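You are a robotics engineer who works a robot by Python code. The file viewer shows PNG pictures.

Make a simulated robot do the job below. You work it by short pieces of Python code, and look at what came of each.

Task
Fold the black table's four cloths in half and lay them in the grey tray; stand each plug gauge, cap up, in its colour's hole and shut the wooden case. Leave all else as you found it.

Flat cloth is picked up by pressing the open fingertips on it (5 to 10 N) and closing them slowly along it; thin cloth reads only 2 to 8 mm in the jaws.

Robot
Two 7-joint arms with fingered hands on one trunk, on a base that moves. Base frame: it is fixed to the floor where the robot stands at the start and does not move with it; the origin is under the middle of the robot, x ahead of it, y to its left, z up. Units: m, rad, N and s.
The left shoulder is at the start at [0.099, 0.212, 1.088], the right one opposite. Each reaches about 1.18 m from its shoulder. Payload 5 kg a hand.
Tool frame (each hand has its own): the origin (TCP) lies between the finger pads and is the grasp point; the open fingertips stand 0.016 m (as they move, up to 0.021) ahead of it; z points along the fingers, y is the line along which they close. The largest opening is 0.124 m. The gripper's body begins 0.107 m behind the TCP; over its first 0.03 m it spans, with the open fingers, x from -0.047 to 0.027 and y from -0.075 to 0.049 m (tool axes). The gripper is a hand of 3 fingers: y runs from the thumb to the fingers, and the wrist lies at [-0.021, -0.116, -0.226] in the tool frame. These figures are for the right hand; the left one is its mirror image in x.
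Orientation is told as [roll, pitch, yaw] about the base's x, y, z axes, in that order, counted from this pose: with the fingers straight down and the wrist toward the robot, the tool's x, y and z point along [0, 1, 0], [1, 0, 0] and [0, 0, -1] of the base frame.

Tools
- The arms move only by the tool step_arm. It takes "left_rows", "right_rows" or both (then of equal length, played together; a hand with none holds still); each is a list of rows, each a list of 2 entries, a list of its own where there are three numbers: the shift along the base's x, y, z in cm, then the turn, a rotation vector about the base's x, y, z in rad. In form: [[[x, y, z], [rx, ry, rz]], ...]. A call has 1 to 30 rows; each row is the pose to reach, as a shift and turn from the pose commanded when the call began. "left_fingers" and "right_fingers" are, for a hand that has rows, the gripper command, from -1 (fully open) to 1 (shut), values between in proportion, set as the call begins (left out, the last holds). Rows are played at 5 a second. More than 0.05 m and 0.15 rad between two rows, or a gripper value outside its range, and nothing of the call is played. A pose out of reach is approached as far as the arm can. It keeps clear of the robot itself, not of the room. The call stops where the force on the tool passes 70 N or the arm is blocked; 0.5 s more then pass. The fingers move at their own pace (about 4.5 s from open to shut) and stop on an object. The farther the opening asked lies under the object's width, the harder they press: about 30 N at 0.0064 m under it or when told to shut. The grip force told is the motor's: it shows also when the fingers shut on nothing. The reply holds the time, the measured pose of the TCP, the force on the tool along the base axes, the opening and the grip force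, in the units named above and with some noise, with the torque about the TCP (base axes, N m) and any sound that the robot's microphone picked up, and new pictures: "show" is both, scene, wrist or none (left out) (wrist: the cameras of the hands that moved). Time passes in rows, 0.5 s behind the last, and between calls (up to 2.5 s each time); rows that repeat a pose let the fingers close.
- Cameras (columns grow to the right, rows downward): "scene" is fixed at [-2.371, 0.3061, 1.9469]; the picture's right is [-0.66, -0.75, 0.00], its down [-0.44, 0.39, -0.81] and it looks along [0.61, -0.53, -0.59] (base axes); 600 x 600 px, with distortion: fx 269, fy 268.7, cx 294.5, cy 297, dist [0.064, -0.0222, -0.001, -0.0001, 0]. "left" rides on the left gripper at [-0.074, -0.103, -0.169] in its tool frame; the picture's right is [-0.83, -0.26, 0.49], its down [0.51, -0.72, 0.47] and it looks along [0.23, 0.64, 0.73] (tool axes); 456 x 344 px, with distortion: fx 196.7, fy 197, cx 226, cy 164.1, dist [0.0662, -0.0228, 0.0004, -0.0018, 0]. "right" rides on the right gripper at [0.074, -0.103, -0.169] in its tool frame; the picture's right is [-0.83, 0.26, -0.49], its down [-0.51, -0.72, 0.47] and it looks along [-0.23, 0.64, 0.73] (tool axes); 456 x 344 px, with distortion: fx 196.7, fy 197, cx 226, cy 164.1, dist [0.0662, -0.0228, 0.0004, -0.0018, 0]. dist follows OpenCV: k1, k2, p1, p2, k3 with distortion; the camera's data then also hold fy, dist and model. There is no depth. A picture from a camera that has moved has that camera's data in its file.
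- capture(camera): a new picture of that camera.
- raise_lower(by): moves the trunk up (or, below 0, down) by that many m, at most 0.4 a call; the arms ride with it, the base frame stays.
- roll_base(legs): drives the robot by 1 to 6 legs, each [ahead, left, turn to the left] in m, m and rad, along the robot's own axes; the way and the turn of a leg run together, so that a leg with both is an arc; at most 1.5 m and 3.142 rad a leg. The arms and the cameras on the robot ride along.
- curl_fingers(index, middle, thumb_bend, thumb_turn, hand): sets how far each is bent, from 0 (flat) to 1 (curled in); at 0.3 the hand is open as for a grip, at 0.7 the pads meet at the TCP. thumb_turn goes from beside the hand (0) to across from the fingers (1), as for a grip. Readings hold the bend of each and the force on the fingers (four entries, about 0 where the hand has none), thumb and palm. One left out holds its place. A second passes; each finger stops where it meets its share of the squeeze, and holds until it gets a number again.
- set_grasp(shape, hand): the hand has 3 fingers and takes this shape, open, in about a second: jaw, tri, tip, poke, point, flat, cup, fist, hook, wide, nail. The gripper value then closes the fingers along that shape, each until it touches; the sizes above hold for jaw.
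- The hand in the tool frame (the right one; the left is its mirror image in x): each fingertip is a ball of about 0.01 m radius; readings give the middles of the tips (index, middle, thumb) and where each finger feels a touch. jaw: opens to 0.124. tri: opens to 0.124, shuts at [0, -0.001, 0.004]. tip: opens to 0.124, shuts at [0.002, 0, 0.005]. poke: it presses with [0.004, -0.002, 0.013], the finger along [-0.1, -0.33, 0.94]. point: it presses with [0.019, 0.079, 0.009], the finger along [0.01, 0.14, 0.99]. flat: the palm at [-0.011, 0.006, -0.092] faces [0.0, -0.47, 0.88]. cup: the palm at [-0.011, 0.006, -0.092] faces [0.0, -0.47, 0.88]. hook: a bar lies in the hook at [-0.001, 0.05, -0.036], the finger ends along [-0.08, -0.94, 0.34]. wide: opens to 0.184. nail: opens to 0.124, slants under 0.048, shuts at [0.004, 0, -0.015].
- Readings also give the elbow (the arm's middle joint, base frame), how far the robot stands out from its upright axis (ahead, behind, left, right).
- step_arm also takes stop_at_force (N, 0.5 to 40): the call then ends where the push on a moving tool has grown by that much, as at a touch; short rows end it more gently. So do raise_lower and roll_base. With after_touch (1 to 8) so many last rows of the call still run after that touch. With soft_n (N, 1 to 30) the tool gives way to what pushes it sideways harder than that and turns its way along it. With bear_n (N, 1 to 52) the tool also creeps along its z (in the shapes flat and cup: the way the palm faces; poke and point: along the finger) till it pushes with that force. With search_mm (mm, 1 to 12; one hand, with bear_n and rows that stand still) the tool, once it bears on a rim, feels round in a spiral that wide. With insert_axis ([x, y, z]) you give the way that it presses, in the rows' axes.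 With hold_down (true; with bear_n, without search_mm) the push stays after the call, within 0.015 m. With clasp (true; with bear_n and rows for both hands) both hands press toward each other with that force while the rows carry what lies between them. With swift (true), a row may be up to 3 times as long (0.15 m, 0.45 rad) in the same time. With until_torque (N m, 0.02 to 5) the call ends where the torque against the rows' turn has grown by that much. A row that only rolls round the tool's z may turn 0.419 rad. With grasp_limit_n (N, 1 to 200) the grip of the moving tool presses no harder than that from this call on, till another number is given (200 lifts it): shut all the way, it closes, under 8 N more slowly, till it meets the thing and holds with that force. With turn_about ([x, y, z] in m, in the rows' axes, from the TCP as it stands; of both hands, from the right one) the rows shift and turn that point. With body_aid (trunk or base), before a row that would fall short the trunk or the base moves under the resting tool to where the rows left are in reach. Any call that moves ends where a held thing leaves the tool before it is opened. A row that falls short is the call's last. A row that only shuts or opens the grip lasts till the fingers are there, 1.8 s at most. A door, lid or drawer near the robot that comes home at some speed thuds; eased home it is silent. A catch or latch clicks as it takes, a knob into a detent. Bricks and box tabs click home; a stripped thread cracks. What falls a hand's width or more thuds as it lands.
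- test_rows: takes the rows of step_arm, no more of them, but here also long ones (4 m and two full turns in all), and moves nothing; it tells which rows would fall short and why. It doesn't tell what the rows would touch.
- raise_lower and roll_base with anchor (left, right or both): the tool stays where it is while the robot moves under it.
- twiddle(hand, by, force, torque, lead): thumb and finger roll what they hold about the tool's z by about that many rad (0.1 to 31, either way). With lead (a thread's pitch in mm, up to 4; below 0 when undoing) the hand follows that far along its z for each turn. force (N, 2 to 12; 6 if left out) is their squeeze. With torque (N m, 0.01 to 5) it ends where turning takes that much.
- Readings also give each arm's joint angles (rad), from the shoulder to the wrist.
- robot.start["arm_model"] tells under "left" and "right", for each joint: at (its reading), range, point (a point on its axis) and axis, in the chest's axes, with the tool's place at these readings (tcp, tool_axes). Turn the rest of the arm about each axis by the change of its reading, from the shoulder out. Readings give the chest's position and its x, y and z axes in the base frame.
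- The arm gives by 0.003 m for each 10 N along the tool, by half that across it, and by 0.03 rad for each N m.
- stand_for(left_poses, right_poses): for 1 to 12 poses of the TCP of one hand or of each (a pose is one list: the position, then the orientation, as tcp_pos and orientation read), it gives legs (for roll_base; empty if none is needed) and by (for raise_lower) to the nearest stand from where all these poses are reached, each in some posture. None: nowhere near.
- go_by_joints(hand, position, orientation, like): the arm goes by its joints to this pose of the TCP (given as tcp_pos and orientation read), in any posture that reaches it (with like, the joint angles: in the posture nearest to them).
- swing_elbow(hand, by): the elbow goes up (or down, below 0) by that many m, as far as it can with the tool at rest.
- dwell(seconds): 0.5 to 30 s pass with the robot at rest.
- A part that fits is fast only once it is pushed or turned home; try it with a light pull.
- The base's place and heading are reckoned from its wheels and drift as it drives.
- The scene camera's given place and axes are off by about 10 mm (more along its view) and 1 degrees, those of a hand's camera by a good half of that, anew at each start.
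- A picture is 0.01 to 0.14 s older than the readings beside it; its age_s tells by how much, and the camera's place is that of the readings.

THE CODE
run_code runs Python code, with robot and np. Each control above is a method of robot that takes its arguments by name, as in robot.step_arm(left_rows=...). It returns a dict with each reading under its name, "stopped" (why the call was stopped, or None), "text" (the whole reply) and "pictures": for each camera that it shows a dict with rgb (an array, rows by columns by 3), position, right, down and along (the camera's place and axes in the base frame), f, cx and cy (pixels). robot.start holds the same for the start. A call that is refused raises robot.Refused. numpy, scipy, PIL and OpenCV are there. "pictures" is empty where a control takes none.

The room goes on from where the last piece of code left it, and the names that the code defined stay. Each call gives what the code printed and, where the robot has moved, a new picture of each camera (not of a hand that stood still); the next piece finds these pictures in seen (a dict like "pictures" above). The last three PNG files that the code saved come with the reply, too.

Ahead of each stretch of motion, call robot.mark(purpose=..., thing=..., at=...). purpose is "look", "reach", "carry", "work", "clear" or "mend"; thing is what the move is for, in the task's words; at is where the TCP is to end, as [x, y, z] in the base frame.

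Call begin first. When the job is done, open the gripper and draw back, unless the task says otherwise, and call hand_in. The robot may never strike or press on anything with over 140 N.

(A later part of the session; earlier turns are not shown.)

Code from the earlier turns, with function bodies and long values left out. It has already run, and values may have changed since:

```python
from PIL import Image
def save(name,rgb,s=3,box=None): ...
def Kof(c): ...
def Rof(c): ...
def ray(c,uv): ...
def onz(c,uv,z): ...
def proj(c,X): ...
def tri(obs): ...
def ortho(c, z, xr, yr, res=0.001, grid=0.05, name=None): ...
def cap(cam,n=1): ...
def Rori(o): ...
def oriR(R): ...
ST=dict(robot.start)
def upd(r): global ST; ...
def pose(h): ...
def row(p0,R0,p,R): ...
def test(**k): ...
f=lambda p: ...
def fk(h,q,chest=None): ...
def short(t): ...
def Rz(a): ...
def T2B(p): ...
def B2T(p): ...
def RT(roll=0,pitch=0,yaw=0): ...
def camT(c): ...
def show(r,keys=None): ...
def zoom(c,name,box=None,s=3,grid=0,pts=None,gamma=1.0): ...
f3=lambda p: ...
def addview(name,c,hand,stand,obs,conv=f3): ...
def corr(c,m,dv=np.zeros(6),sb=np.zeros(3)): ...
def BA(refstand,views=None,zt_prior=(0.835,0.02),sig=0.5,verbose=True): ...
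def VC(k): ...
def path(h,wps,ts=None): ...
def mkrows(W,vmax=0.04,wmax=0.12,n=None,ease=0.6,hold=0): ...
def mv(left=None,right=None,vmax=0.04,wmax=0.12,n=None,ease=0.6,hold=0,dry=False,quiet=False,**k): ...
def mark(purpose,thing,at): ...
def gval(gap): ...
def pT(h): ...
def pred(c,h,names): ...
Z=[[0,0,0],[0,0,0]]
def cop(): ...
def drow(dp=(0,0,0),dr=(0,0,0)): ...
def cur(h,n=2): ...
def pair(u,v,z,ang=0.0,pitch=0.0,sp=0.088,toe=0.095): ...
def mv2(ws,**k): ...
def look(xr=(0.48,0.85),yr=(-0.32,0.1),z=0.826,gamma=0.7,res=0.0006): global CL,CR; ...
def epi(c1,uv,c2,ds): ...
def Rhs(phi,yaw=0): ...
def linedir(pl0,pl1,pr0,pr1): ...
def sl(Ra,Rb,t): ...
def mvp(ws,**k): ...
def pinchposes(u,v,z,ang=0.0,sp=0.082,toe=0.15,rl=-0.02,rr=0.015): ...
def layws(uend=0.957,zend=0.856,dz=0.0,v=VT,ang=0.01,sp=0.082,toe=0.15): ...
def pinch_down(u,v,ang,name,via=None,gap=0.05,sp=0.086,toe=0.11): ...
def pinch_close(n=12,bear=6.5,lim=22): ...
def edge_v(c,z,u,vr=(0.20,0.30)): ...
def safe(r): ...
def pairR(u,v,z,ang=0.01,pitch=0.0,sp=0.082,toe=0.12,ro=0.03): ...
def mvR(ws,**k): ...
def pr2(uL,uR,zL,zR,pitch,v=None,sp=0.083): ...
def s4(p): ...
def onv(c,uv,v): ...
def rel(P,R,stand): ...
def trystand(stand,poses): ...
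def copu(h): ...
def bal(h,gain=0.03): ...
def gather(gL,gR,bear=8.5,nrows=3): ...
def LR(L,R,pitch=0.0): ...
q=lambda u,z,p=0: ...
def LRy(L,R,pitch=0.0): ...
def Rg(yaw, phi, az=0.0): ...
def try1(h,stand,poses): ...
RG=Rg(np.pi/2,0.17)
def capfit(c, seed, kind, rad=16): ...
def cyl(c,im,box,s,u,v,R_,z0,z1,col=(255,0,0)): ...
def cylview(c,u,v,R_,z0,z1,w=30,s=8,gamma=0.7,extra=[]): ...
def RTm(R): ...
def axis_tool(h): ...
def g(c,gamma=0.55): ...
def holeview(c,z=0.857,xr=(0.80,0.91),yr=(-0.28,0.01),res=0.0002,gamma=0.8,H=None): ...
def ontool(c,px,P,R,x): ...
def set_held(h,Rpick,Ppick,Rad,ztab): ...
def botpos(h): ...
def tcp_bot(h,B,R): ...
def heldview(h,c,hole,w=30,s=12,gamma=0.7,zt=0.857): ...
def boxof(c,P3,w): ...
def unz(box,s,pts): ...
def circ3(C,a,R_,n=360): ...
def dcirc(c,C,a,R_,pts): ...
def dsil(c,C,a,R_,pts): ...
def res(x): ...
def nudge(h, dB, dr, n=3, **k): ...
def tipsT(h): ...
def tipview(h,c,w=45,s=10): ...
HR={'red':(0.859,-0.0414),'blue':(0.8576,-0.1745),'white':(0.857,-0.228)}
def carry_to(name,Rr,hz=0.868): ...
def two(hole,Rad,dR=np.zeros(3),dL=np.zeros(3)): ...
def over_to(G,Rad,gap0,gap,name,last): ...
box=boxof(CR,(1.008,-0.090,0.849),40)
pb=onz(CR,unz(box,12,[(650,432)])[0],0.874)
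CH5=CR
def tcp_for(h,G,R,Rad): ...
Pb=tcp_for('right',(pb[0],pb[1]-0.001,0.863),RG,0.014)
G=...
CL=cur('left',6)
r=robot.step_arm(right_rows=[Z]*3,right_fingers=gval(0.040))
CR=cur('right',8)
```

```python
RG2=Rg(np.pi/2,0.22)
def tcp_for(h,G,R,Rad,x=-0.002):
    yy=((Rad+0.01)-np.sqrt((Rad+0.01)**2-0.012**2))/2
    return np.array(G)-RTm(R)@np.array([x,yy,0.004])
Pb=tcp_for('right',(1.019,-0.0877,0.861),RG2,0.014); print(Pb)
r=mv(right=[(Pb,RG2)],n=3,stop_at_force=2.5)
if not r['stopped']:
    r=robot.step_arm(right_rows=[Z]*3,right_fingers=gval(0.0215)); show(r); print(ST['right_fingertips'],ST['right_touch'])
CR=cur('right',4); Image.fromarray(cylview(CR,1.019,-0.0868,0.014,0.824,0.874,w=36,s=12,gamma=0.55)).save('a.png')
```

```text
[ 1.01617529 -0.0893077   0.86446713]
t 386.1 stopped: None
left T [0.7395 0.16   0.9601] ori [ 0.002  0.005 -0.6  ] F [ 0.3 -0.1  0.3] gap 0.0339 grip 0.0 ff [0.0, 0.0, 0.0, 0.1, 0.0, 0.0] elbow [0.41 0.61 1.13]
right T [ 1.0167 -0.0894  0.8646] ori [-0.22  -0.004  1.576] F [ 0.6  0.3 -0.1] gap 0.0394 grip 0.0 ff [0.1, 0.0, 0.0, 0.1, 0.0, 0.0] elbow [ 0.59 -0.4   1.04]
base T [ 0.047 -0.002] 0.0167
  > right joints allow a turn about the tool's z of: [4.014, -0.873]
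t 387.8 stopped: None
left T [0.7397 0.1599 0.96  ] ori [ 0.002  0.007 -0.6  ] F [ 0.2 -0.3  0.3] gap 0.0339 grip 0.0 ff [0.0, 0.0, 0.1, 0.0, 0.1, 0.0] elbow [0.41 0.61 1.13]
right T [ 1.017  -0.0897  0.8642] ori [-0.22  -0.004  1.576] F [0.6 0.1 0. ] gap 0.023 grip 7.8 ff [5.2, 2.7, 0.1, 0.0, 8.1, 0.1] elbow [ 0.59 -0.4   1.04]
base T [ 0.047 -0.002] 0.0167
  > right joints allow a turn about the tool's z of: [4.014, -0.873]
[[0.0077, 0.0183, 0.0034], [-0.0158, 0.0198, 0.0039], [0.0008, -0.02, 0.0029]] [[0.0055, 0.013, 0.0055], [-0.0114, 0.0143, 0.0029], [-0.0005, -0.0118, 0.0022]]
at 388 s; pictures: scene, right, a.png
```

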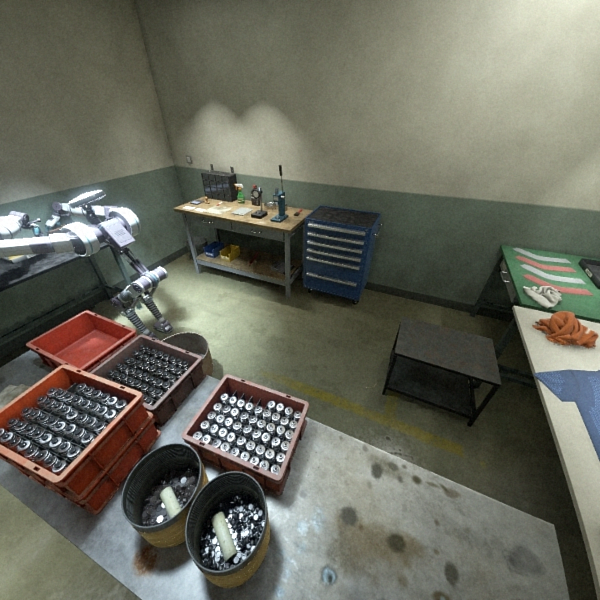

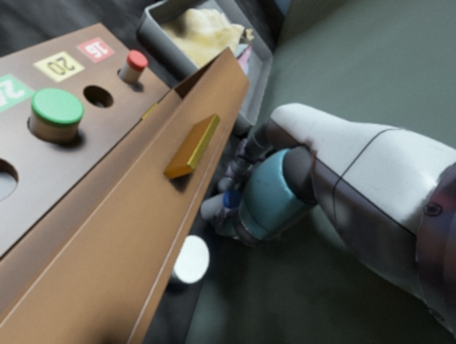

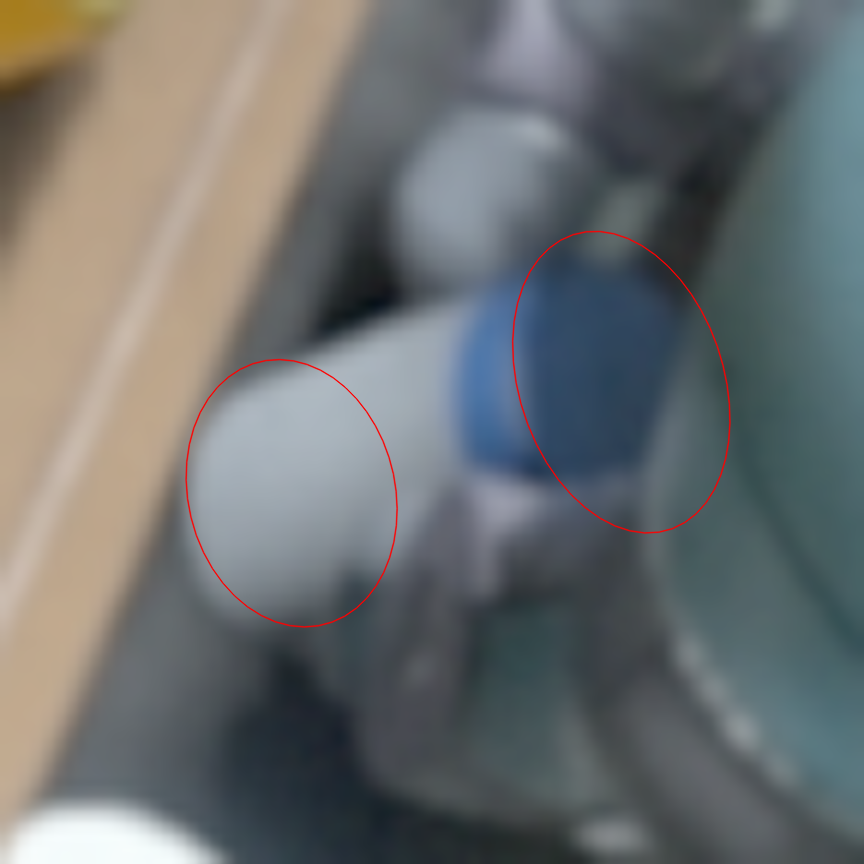

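```python
set_held('right',pose('right')[1],pT('right'),0.014,0.824)
HR['blue']=(0.8615,-0.1715)
p0=pT('right'); R0=pose('right')[1]
mark('carry','blue plug gauge',(0.858,-0.173,0.885))
r=mv(right=[(p0+[-0.002,0,0.015],R0)],n=3); print(ST['right_touch'],axis_tool('right'))
if not r['stopped'] and None not in ST['right_touch'] and ST['right_finger forces'][4]>6:
    carry_to('blue',RG2)
    CL=cur('left',6); CR=cur('right',8); B=botpos('right'); print(B,axis_tool('right'))
    bx=two(HR['blue'],0.014); Image.fromarray(np.vstack([holeview(CR),holeview(CL)])).save('b.png')
```

```text
{'c': array([-0.00383593,  0.00213289,  0.00353333]), 'up': array([-0.21822788,  0.00399999, -0.97588964]), 'bot': array([0.00436889, 0.0019825 , 0.04022434]), 'R': 0.014} 0.014326680472494933
t 389.0 stopped: None
left T [0.7398 0.16   0.9598] ori [ 0.002  0.007 -0.6  ] F [ 0.5 -0.   0. ] gap 0.0339 grip 0.1 ff [0.0, 0.0, 0.0, 0.1, 0.1, 0.0] elbow [0.41 0.61 1.13]
right T [ 1.0148 -0.089   0.8795] ori [-0.22  -0.004  1.576] F [ 0.4  0.4 -2. ] gap 0.023 grip 7.1 ff [3.9, 2.3, 0.0, 0.1, 5.2, 0.0] elbow [ 0.59 -0.4   1.05]
base T [ 0.047 -0.002] 0.0167
  > right joints allow a turn about the tool's z of: [4.189, -0.873]
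[[0.0039, 0.0132, 0.0046], [-0.0117, 0.0127, 0.0039], [0.0002, -0.0109, 0.0034]] (array([-0.00354935,  0.00200965]), np.float64(0.013443090987571701), np.float64(0.003966666666666667))
at 389 s; pictures: scene, right
```

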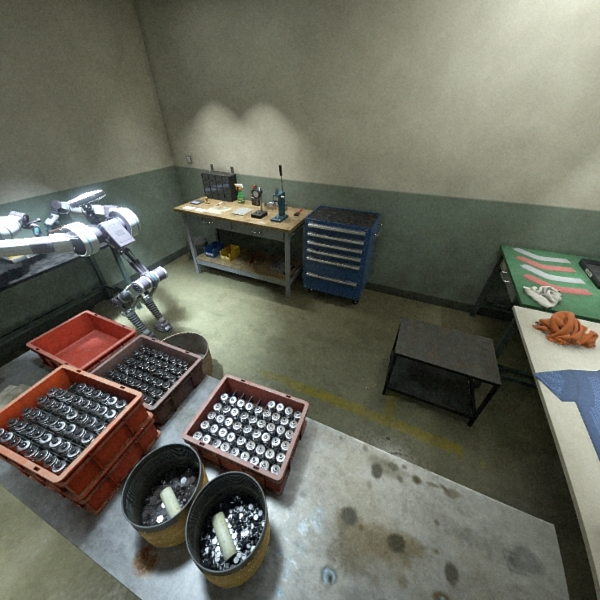

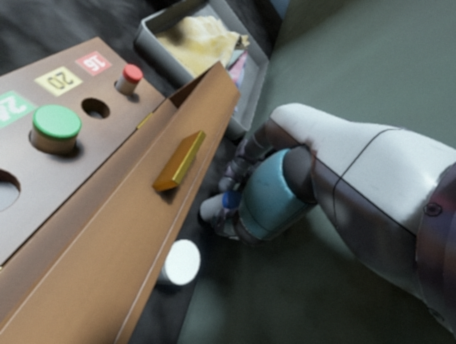

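```python
r=robot.step_arm(right_rows=[drow((0,0,0.001)),drow((0,0,0.002)),drow((0,0,0.004))],right_fingers=gval(0.0183)); show(r); print(ST['right_fingertips'],ST['right_touch'],axis_tool('right'))
if not r['stopped'] and ST['right_finger forces'][4]>7 and abs(axis_tool('right')[0][0]+0.004)<0.004:
    carry_to('blue',RG2)
    CL=cur('left',6); CR=cur('right',8); B=botpos('right'); print(B,axis_tool('right'))
    bx=two(HR['blue'],0.014); Image.fromarray(np.vstack([holeview(CR),holeview(CL)])).save('b.png')
```

```text
t 390.1 stopped: None
left T [0.7397 0.1597 0.96  ] ori [ 0.002  0.007 -0.6  ] F [ 0.3 -0.3  0.3] gap 0.0339 grip 0.1 ff [0.1, 0.0, 0.2, 0.1, 0.1, 0.0] elbow [0.41 0.61 1.13]
right T [ 1.0147 -0.0894  0.8835] ori [-0.22  -0.004  1.576] F [ 0.6  0.2 -2. ] gap 0.0198 grip 10.3 ff [7.9, 5.0, 0.1, 0.0, 12.2, 0.1] elbow [ 0.59 -0.4   1.05]
base T [ 0.047 -0.002] 0.0167
  > right joints allow a turn about the tool's z of: [4.189, -0.873]
[[0.0084, 0.0188, 0.0052], [-0.0157, 0.0202, 0.0051], [0.0016, -0.0205, 0.0028]] [[0.0054, 0.0126, 0.0063], [-0.0119, 0.0144, 0.0047], [-0.0009, -0.0126, 0.0045]] (array([-0.00447958,  0.00168239]), np.float64(0.014724135412919984), np.float64(0.005166666666666667))
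t 393.6 stopped: None
left T [0.7397 0.1599 0.9599] ori [ 0.002  0.007 -0.6  ] F [0.2 0.5 0.1] gap 0.0339 grip 0.0 ff [0.1, 0.0, 0.1, 0.0, 0.0, 0.0] elbow [0.41 0.61 1.13]
right T [ 0.8566 -0.1751  0.9076] ori [-0.219  0.002  1.573] F [ 0.5  0.2 -2. ] gap 0.0202 grip 7.9 ff [4.9, 3.2, 0.0, 0.0, 6.9, 0.1] elbow [ 0.48 -0.56  1.06]
base T [ 0.047 -0.002] 0.0167
  > right joints allow a turn about the tool's z of: [3.491, -2.269]
[ 0.86102258 -0.1731895   0.86738337] (array([-0.00389369,  0.0013768 ]), np.float64(0.013867800596901505), np.float64(0.0047))
at 394 s; pictures: scene, right, a.png, b.png
```

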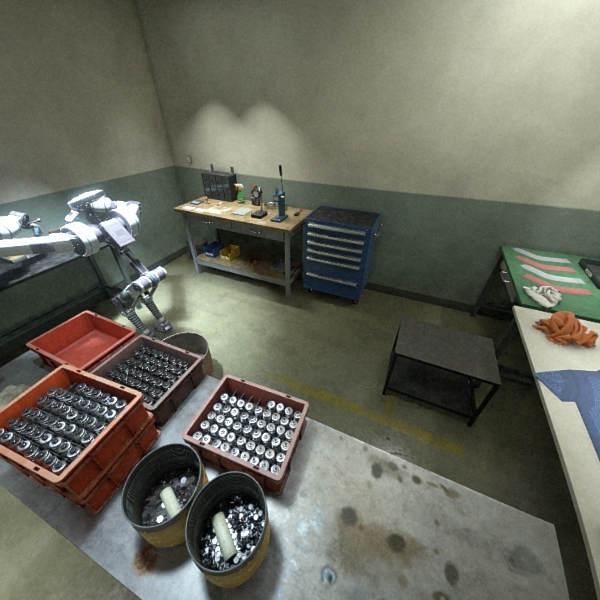

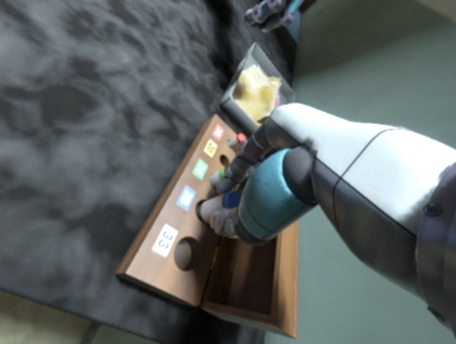

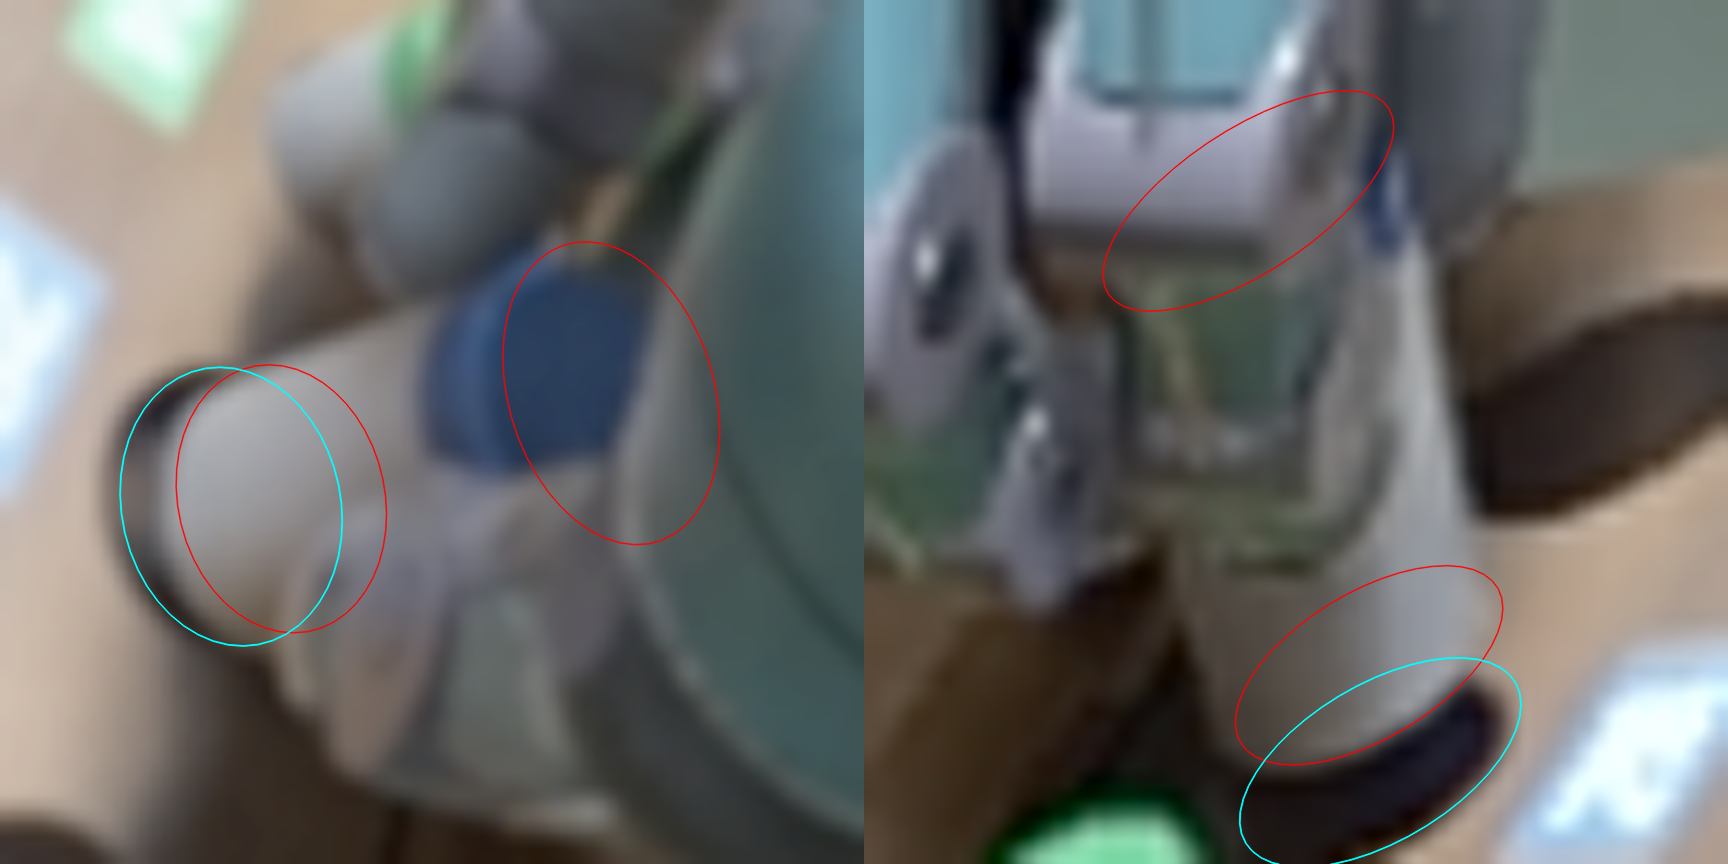

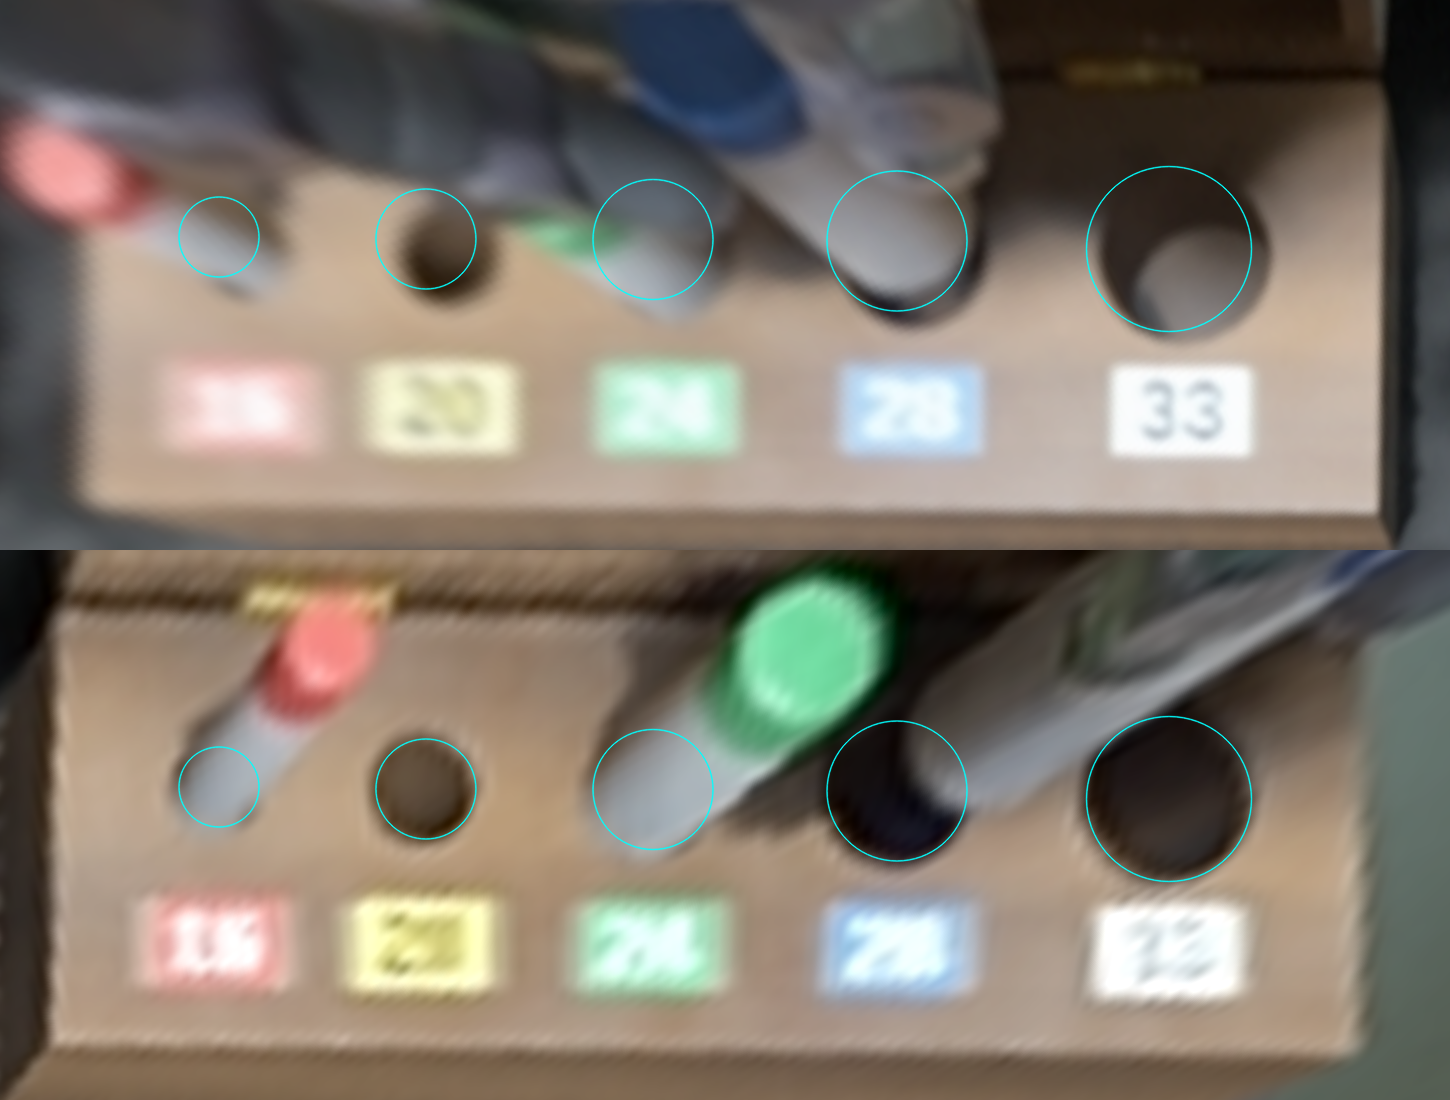

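```python
rows=[drow((-0.0005,0.0016,-0.003))]+[drow((-0.0005,0.0016,-z)) for z in (0.005,0.008,0.012,0.016,0.019,0.0215)]
r=robot.step_arm(right_rows=rows,stop_at_force=3); show(r); print(botpos('right'),ST['right_moment'],ST['right_touch'])
CL=cur('left',4); CR=cur('right',6); bx=two((0.8604,-0.1718),0.014,dR=np.array([0,0,-0.0027]),dL=np.array([0.001,0.0025,-0.0027]))
```

```text
t 395.4 stopped: None
left T [0.7398 0.1599 0.9599] ori [ 0.002  0.007 -0.6  ] F [ 0.1 -0.   0.1] gap 0.0339 grip 0.0 ff [0.0, 0.1, 0.1, 0.0, 0.0, 0.0] elbow [0.41 0.61 1.13]
right T [ 0.8567 -0.1731  0.8864] ori [-0.219  0.002  1.573] F [ 0.1  0.5 -1.6] gap 0.0214 grip 14.2 ff [8.2, 5.5, 0.0, 0.1, 12.2, 0.1] elbow [ 0.48 -0.56  1.05]
base T [ 0.047 -0.002] 0.0167
  > right joints allow a turn about the tool's z of: [3.491, -2.269]
[ 0.86119114 -0.17117168  0.84618337] [-0.12, 0.06, 0.05] [[0.0051, 0.0125, 0.0046], [-0.0122, 0.0139, 0.004], [-0.0012, -0.0119, 0.0026]]
at 395 s; pictures: scene, right, a.png
```

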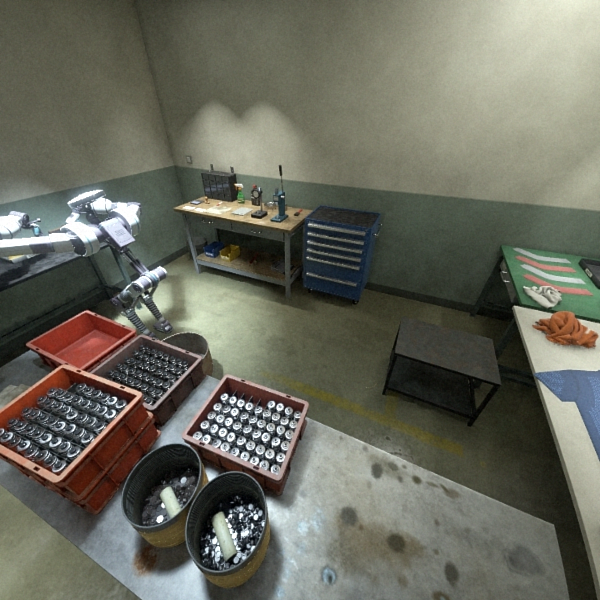

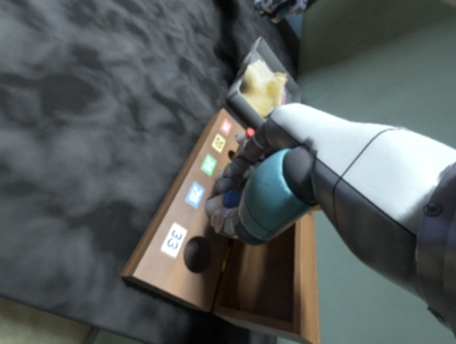

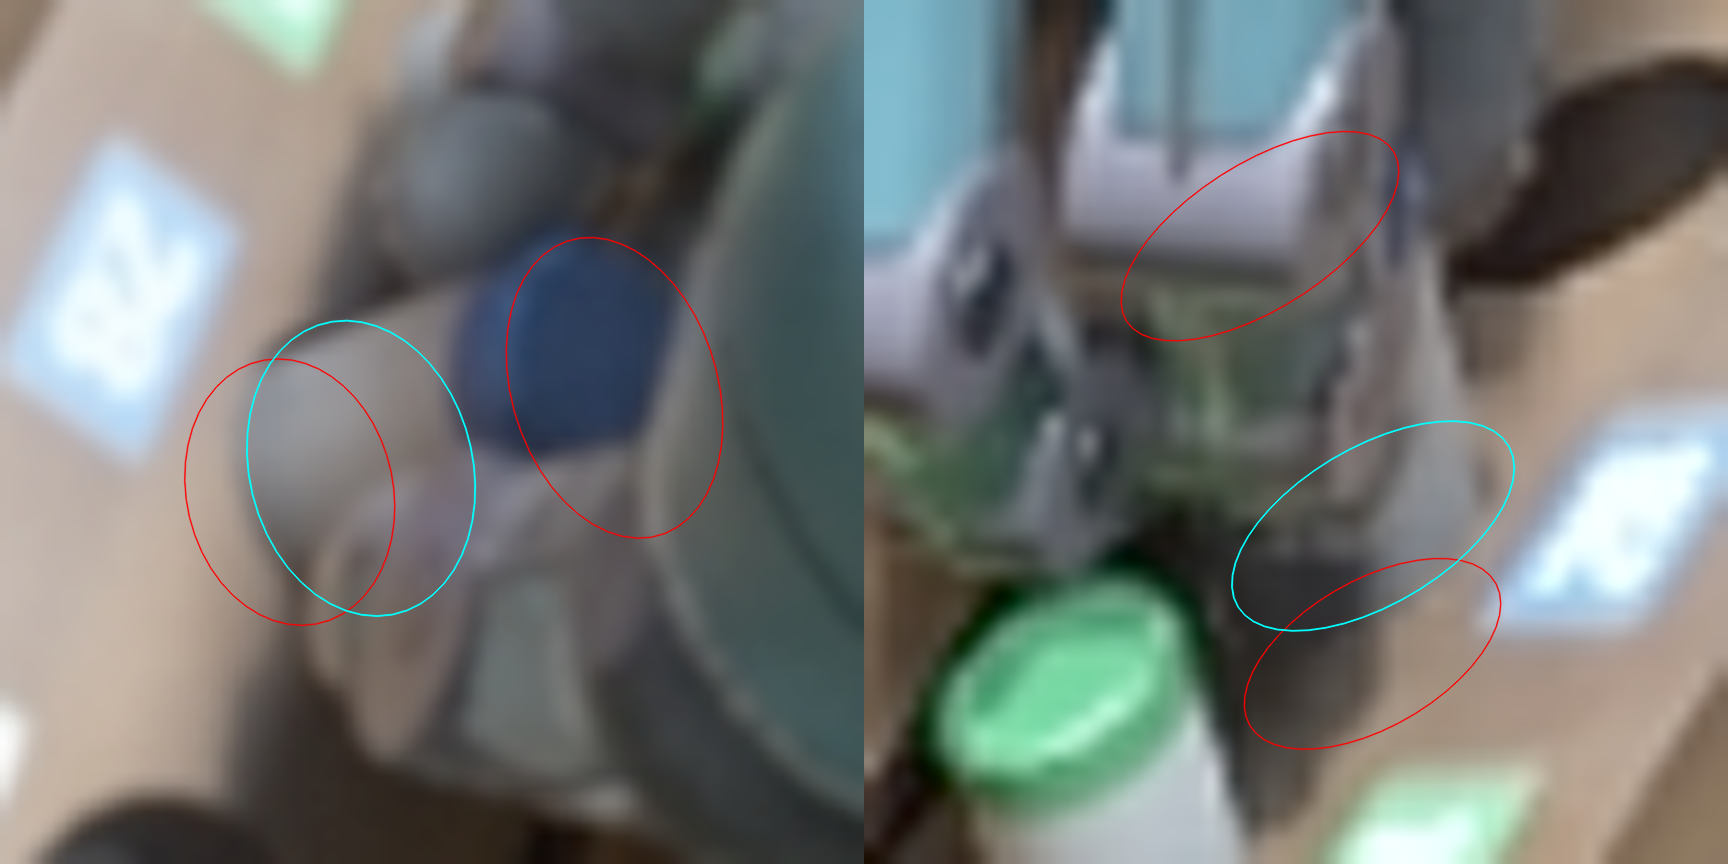

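```python
print([onz(CH5,f3(p),0.935).round(4) for p in((563,585),(420,880),(640,425))])
RG3=Rg(np.pi/2,0.04)
p0=pT('right'); mark('clear','blue plug gauge',p0+[0,0,0.04])
r=robot.step_arm(right_rows=[Z,Z,Z,drow((0,0,0.006)),drow((-0.001,0,0.02)),drow((-0.002,0,0.04))],right_fingers=gval(0.031)); show(r)
P=tcp_for('right',(0.9912,-0.163,0.861),RG3,0.0165); mark('reach','white plug gauge',P)
ws=[(np.array([p0[0]+0.006,-0.172,0.968]),RG2),(np.array([0.905,-0.17,1.0]),Rg(np.pi/2,0.15)),(np.array([0.965,-0.167,0.99]),Rg(np.pi/2,0.07)),(P+[0.001,0,0.058],RG3)]
mv(right=ws,vmax=0.035,right_fingers=gval(0.046))
CL=cur('left',4); CR=cur('right',8)
Image.fromarray(cylview(CR,0.9912,-0.162,0.0165,0.824,0.874,w=40,s=12,gamma=1)).save('a.png'); zoom(CL,'b.png',box=(170,0,370,150),s=7,gamma=0.7); zoom(CR,'c.png',gamma=0.7)
```

```text
[array([ 0.9489, -0.1203,  0.935 ]), array([ 0.9487, -0.195 ,  0.935 ]), array([ 0.9493, -0.0467,  0.935 ])]
t 397.8 stopped: None
left T [0.7395 0.1602 0.9602] ori [ 0.002  0.005 -0.6  ] F [0.  0.3 0.4] gap 0.0339 grip 0.0 ff [0.0, 0.0, 0.0, 0.0, 0.0, 0.0] elbow [0.41 0.61 1.13]
right T [ 0.8535 -0.1727  0.9275] ori [-0.22   0.004  1.573] F [0.4 0.5 0.1] gap 0.0322 grip 0.0 ff [0.1, 0.0, 0.0, 0.0, 0.0, 0.0] elbow [ 0.48 -0.56  1.06]
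base T [ 0.047 -0.002] 0.0167
  > right joints allow a turn about the tool's z of: [3.491, -2.269]
t 400.2 stopped: None
left T [0.7397 0.1594 0.9603] ori [ 0.002  0.007 -0.6  ] F [0.4 0.5 0.4] gap 0.0339 grip 0.1 ff [0.0, 0.0, 0.0, 0.0, 0.1, 0.1] elbow [0.41 0.61 1.13]
right T [ 0.9913 -0.1652  0.9224] ori [-0.042 -0.003  1.571] F [ 0.   0.1 -0.2] gap 0.0458 grip 0.0 ff [0.0, 0.0, 0.0, 0.0, 0.1, 0.1] elbow [ 0.59 -0.41  1.07]
base T [ 0.047 -0.002] 0.0167
  > right joints allow a turn about the tool's z of: [3.84, -0.524]
at 400 s; pictures: scene, right, a.png, b.png, c.png
```

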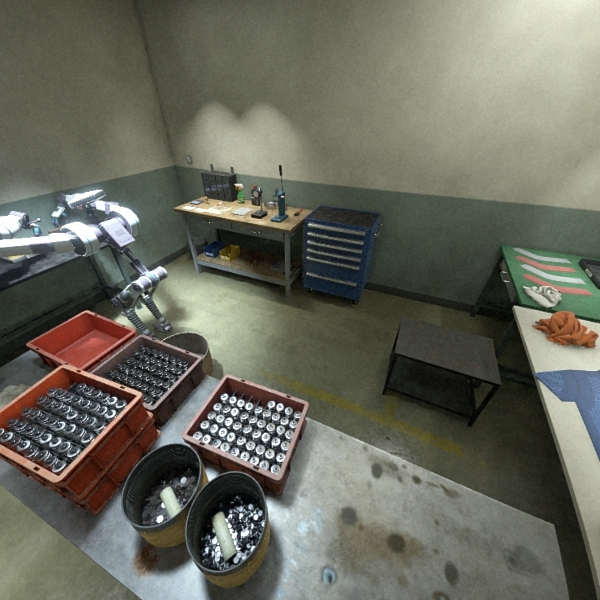

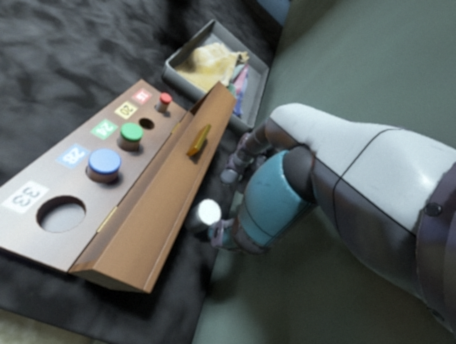

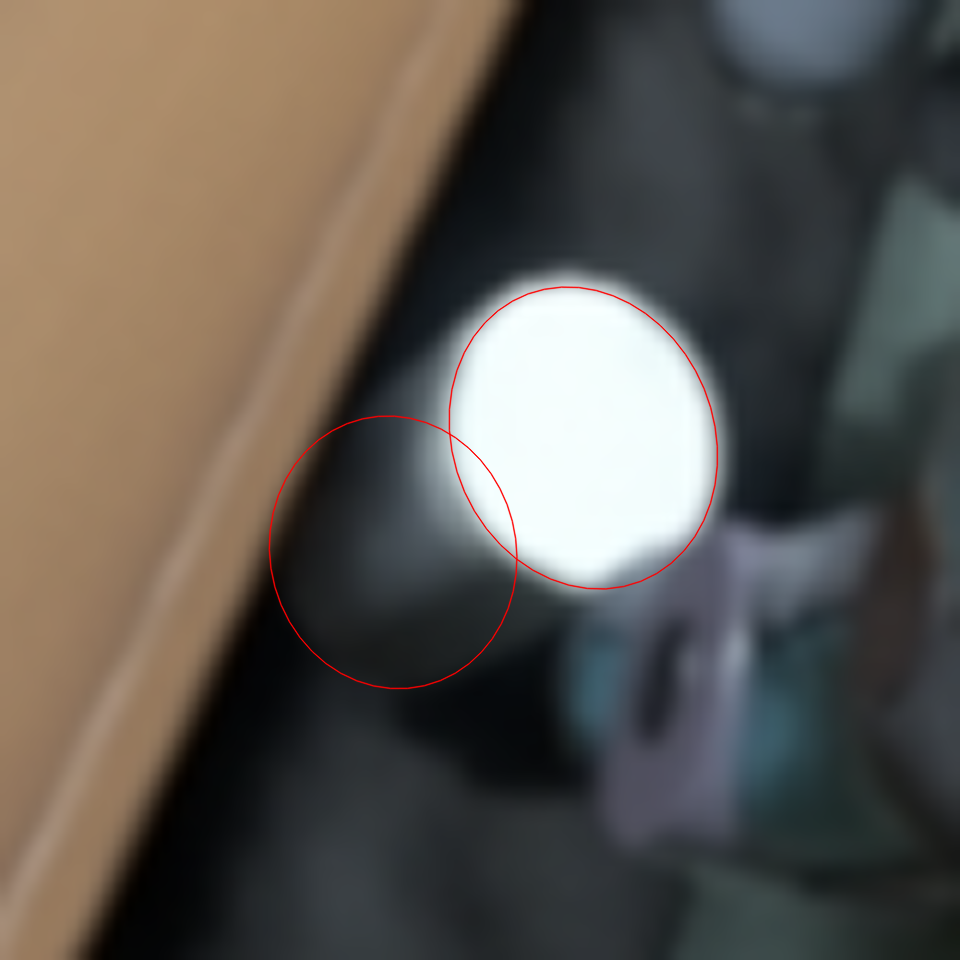

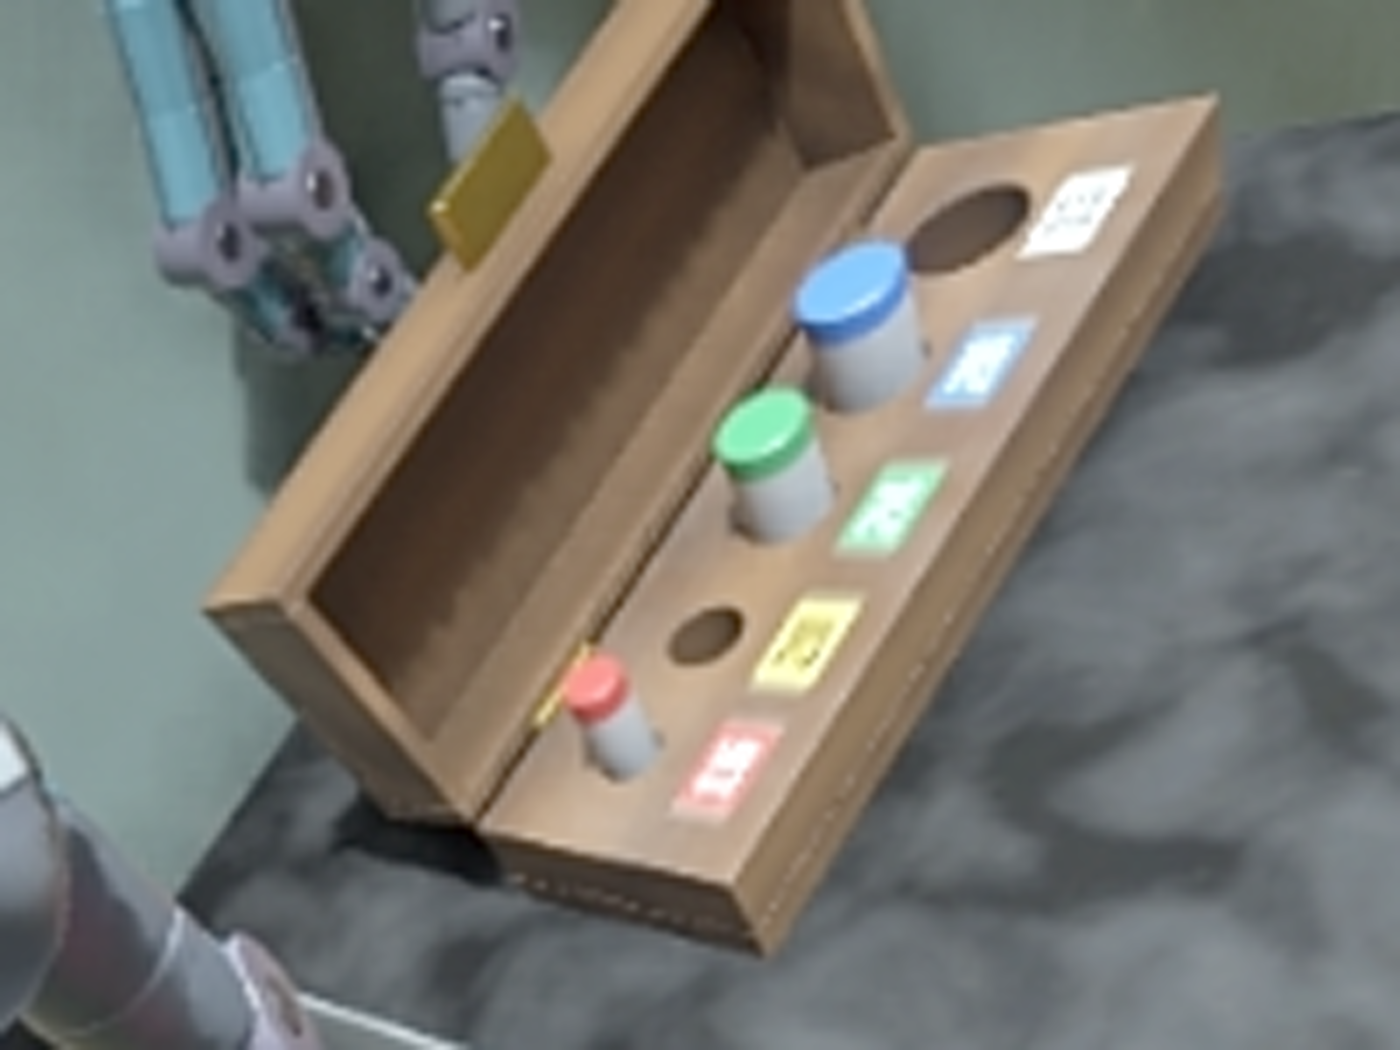

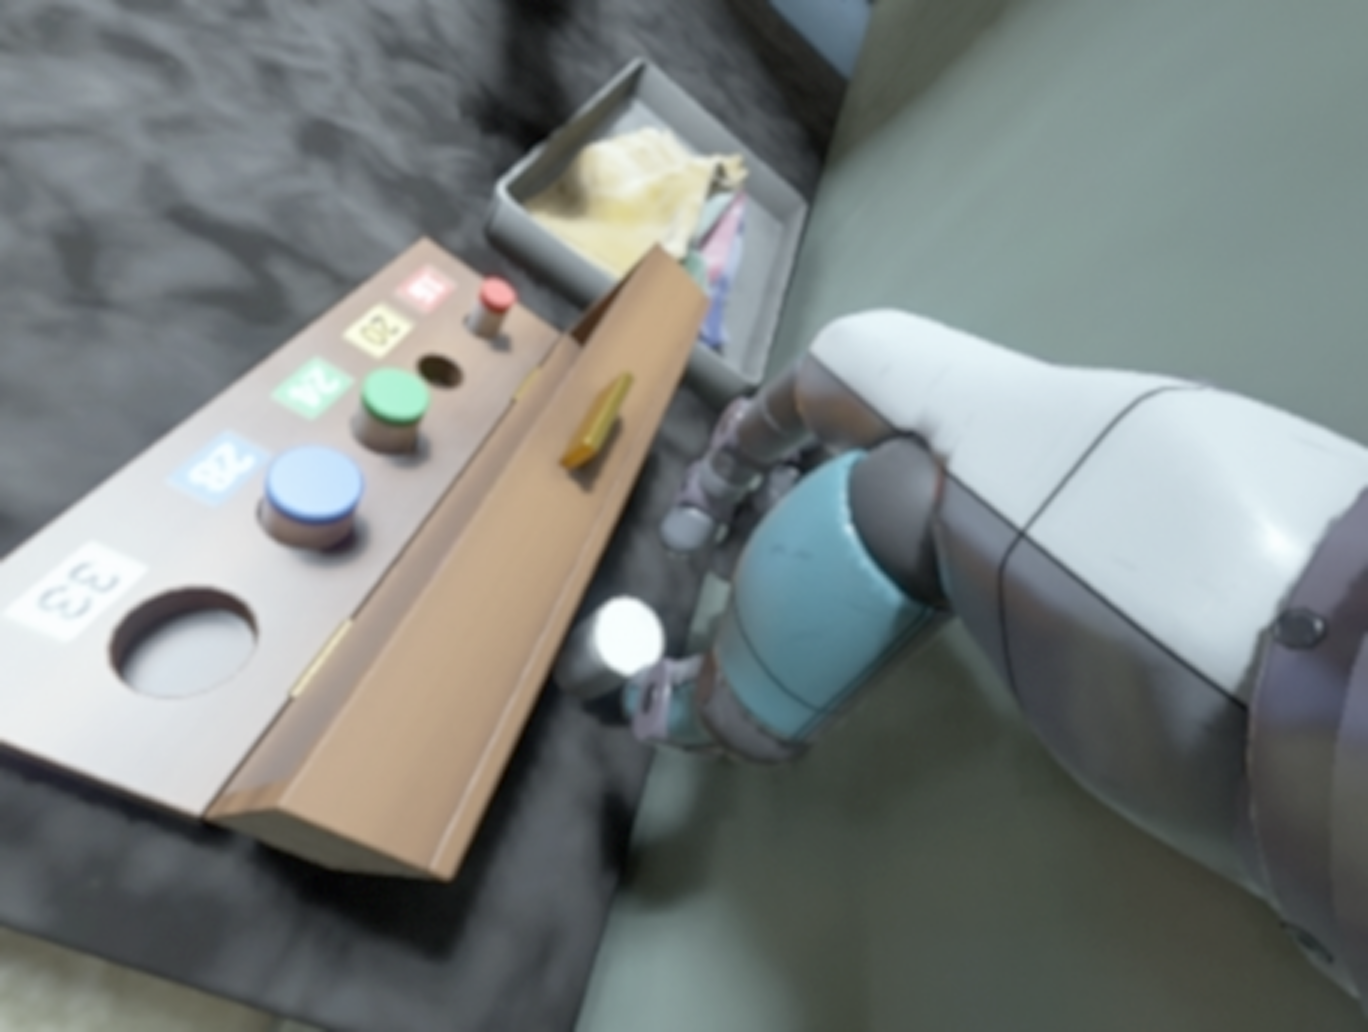

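```python
CH6=CR
Pw=tcp_for('right',(0.991,-0.1627,0.860),RG3,0.0165); print(Pw)
r=mv(right=[(Pw+[0.001,0,0.025],RG3),(Pw,RG3)],vmax=0.012,stop_at_force=2.5)
if not r['stopped']:
    r=robot.step_arm(right_rows=[Z]*3,right_fingers=gval(0.0255)); show(r); print(ST['right_fingertips'],ST['right_touch'])
    if None not in ST['right_touch']: print(axis_tool('right'))
CR=cur('right',4); CL=cur('left',3); zoom(CL,'b.png',box=(170,0,370,150),s=7,gamma=0.7); zoom(CR,'c.png',gamma=0.7)
```

```text
[ 0.98884164 -0.16413634  0.86391682]
t 403.1 stopped: None
left T [0.7395 0.1597 0.9602] ori [ 0.002  0.005 -0.6  ] F [0.4 0.5 0.4] gap 0.0339 grip 0.2 ff [0.0, 0.0, 0.0, 0.0, 0.0, 0.0] elbow [0.41 0.61 1.13]
right T [ 0.9884 -0.163   0.8637] ori [-0.035  0.     1.571] F [-0.3  0.5  0.2] gap 0.0458 grip 0.1 ff [0.1, 0.1, 0.0, 0.0, 0.0, 0.0] elbow [ 0.58 -0.42  1.05]
base T [ 0.047 -0.002] 0.0167
  > right joints allow a turn about the tool's z of: [4.014, -0.698]
t 405.4 stopped: None
left T [0.7395 0.1598 0.9601] ori [ 0.002  0.005 -0.6  ] F [0.2 0.4 0.1] gap 0.0339 grip 0.0 ff [0.1, 0.0, 0.1, 0.0, 0.1, 0.0] elbow [0.41 0.61 1.13]
right T [ 0.9886 -0.1629  0.8637] ori [-0.036  0.     1.571] F [-0.   1.6  0.9] gap 0.0259 grip 5.4 ff [4.7, 2.3, 0.1, 0.0, 5.3, 0.0] elbow [ 0.58 -0.42  1.05]
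base T [ 0.047 -0.002] 0.0167
  > right joints allow a turn about the tool's z of: [4.014, -0.698]
[[0.0076, 0.0199, 0.0052], [-0.0158, 0.0236, 0.0048], [-0.0003, -0.0225, 0.003]] [[0.0052, 0.0146, 0.0045], [-0.0129, 0.0162, 0.0056], [-0.0007, -0.0131, 0.0029]]
(array([-0.00500836,  0.00229601]), np.float64(0.015987463306049204), np.float64(0.004333333333333333))
at 405 s; pictures: scene, right, b.png, c.png
```

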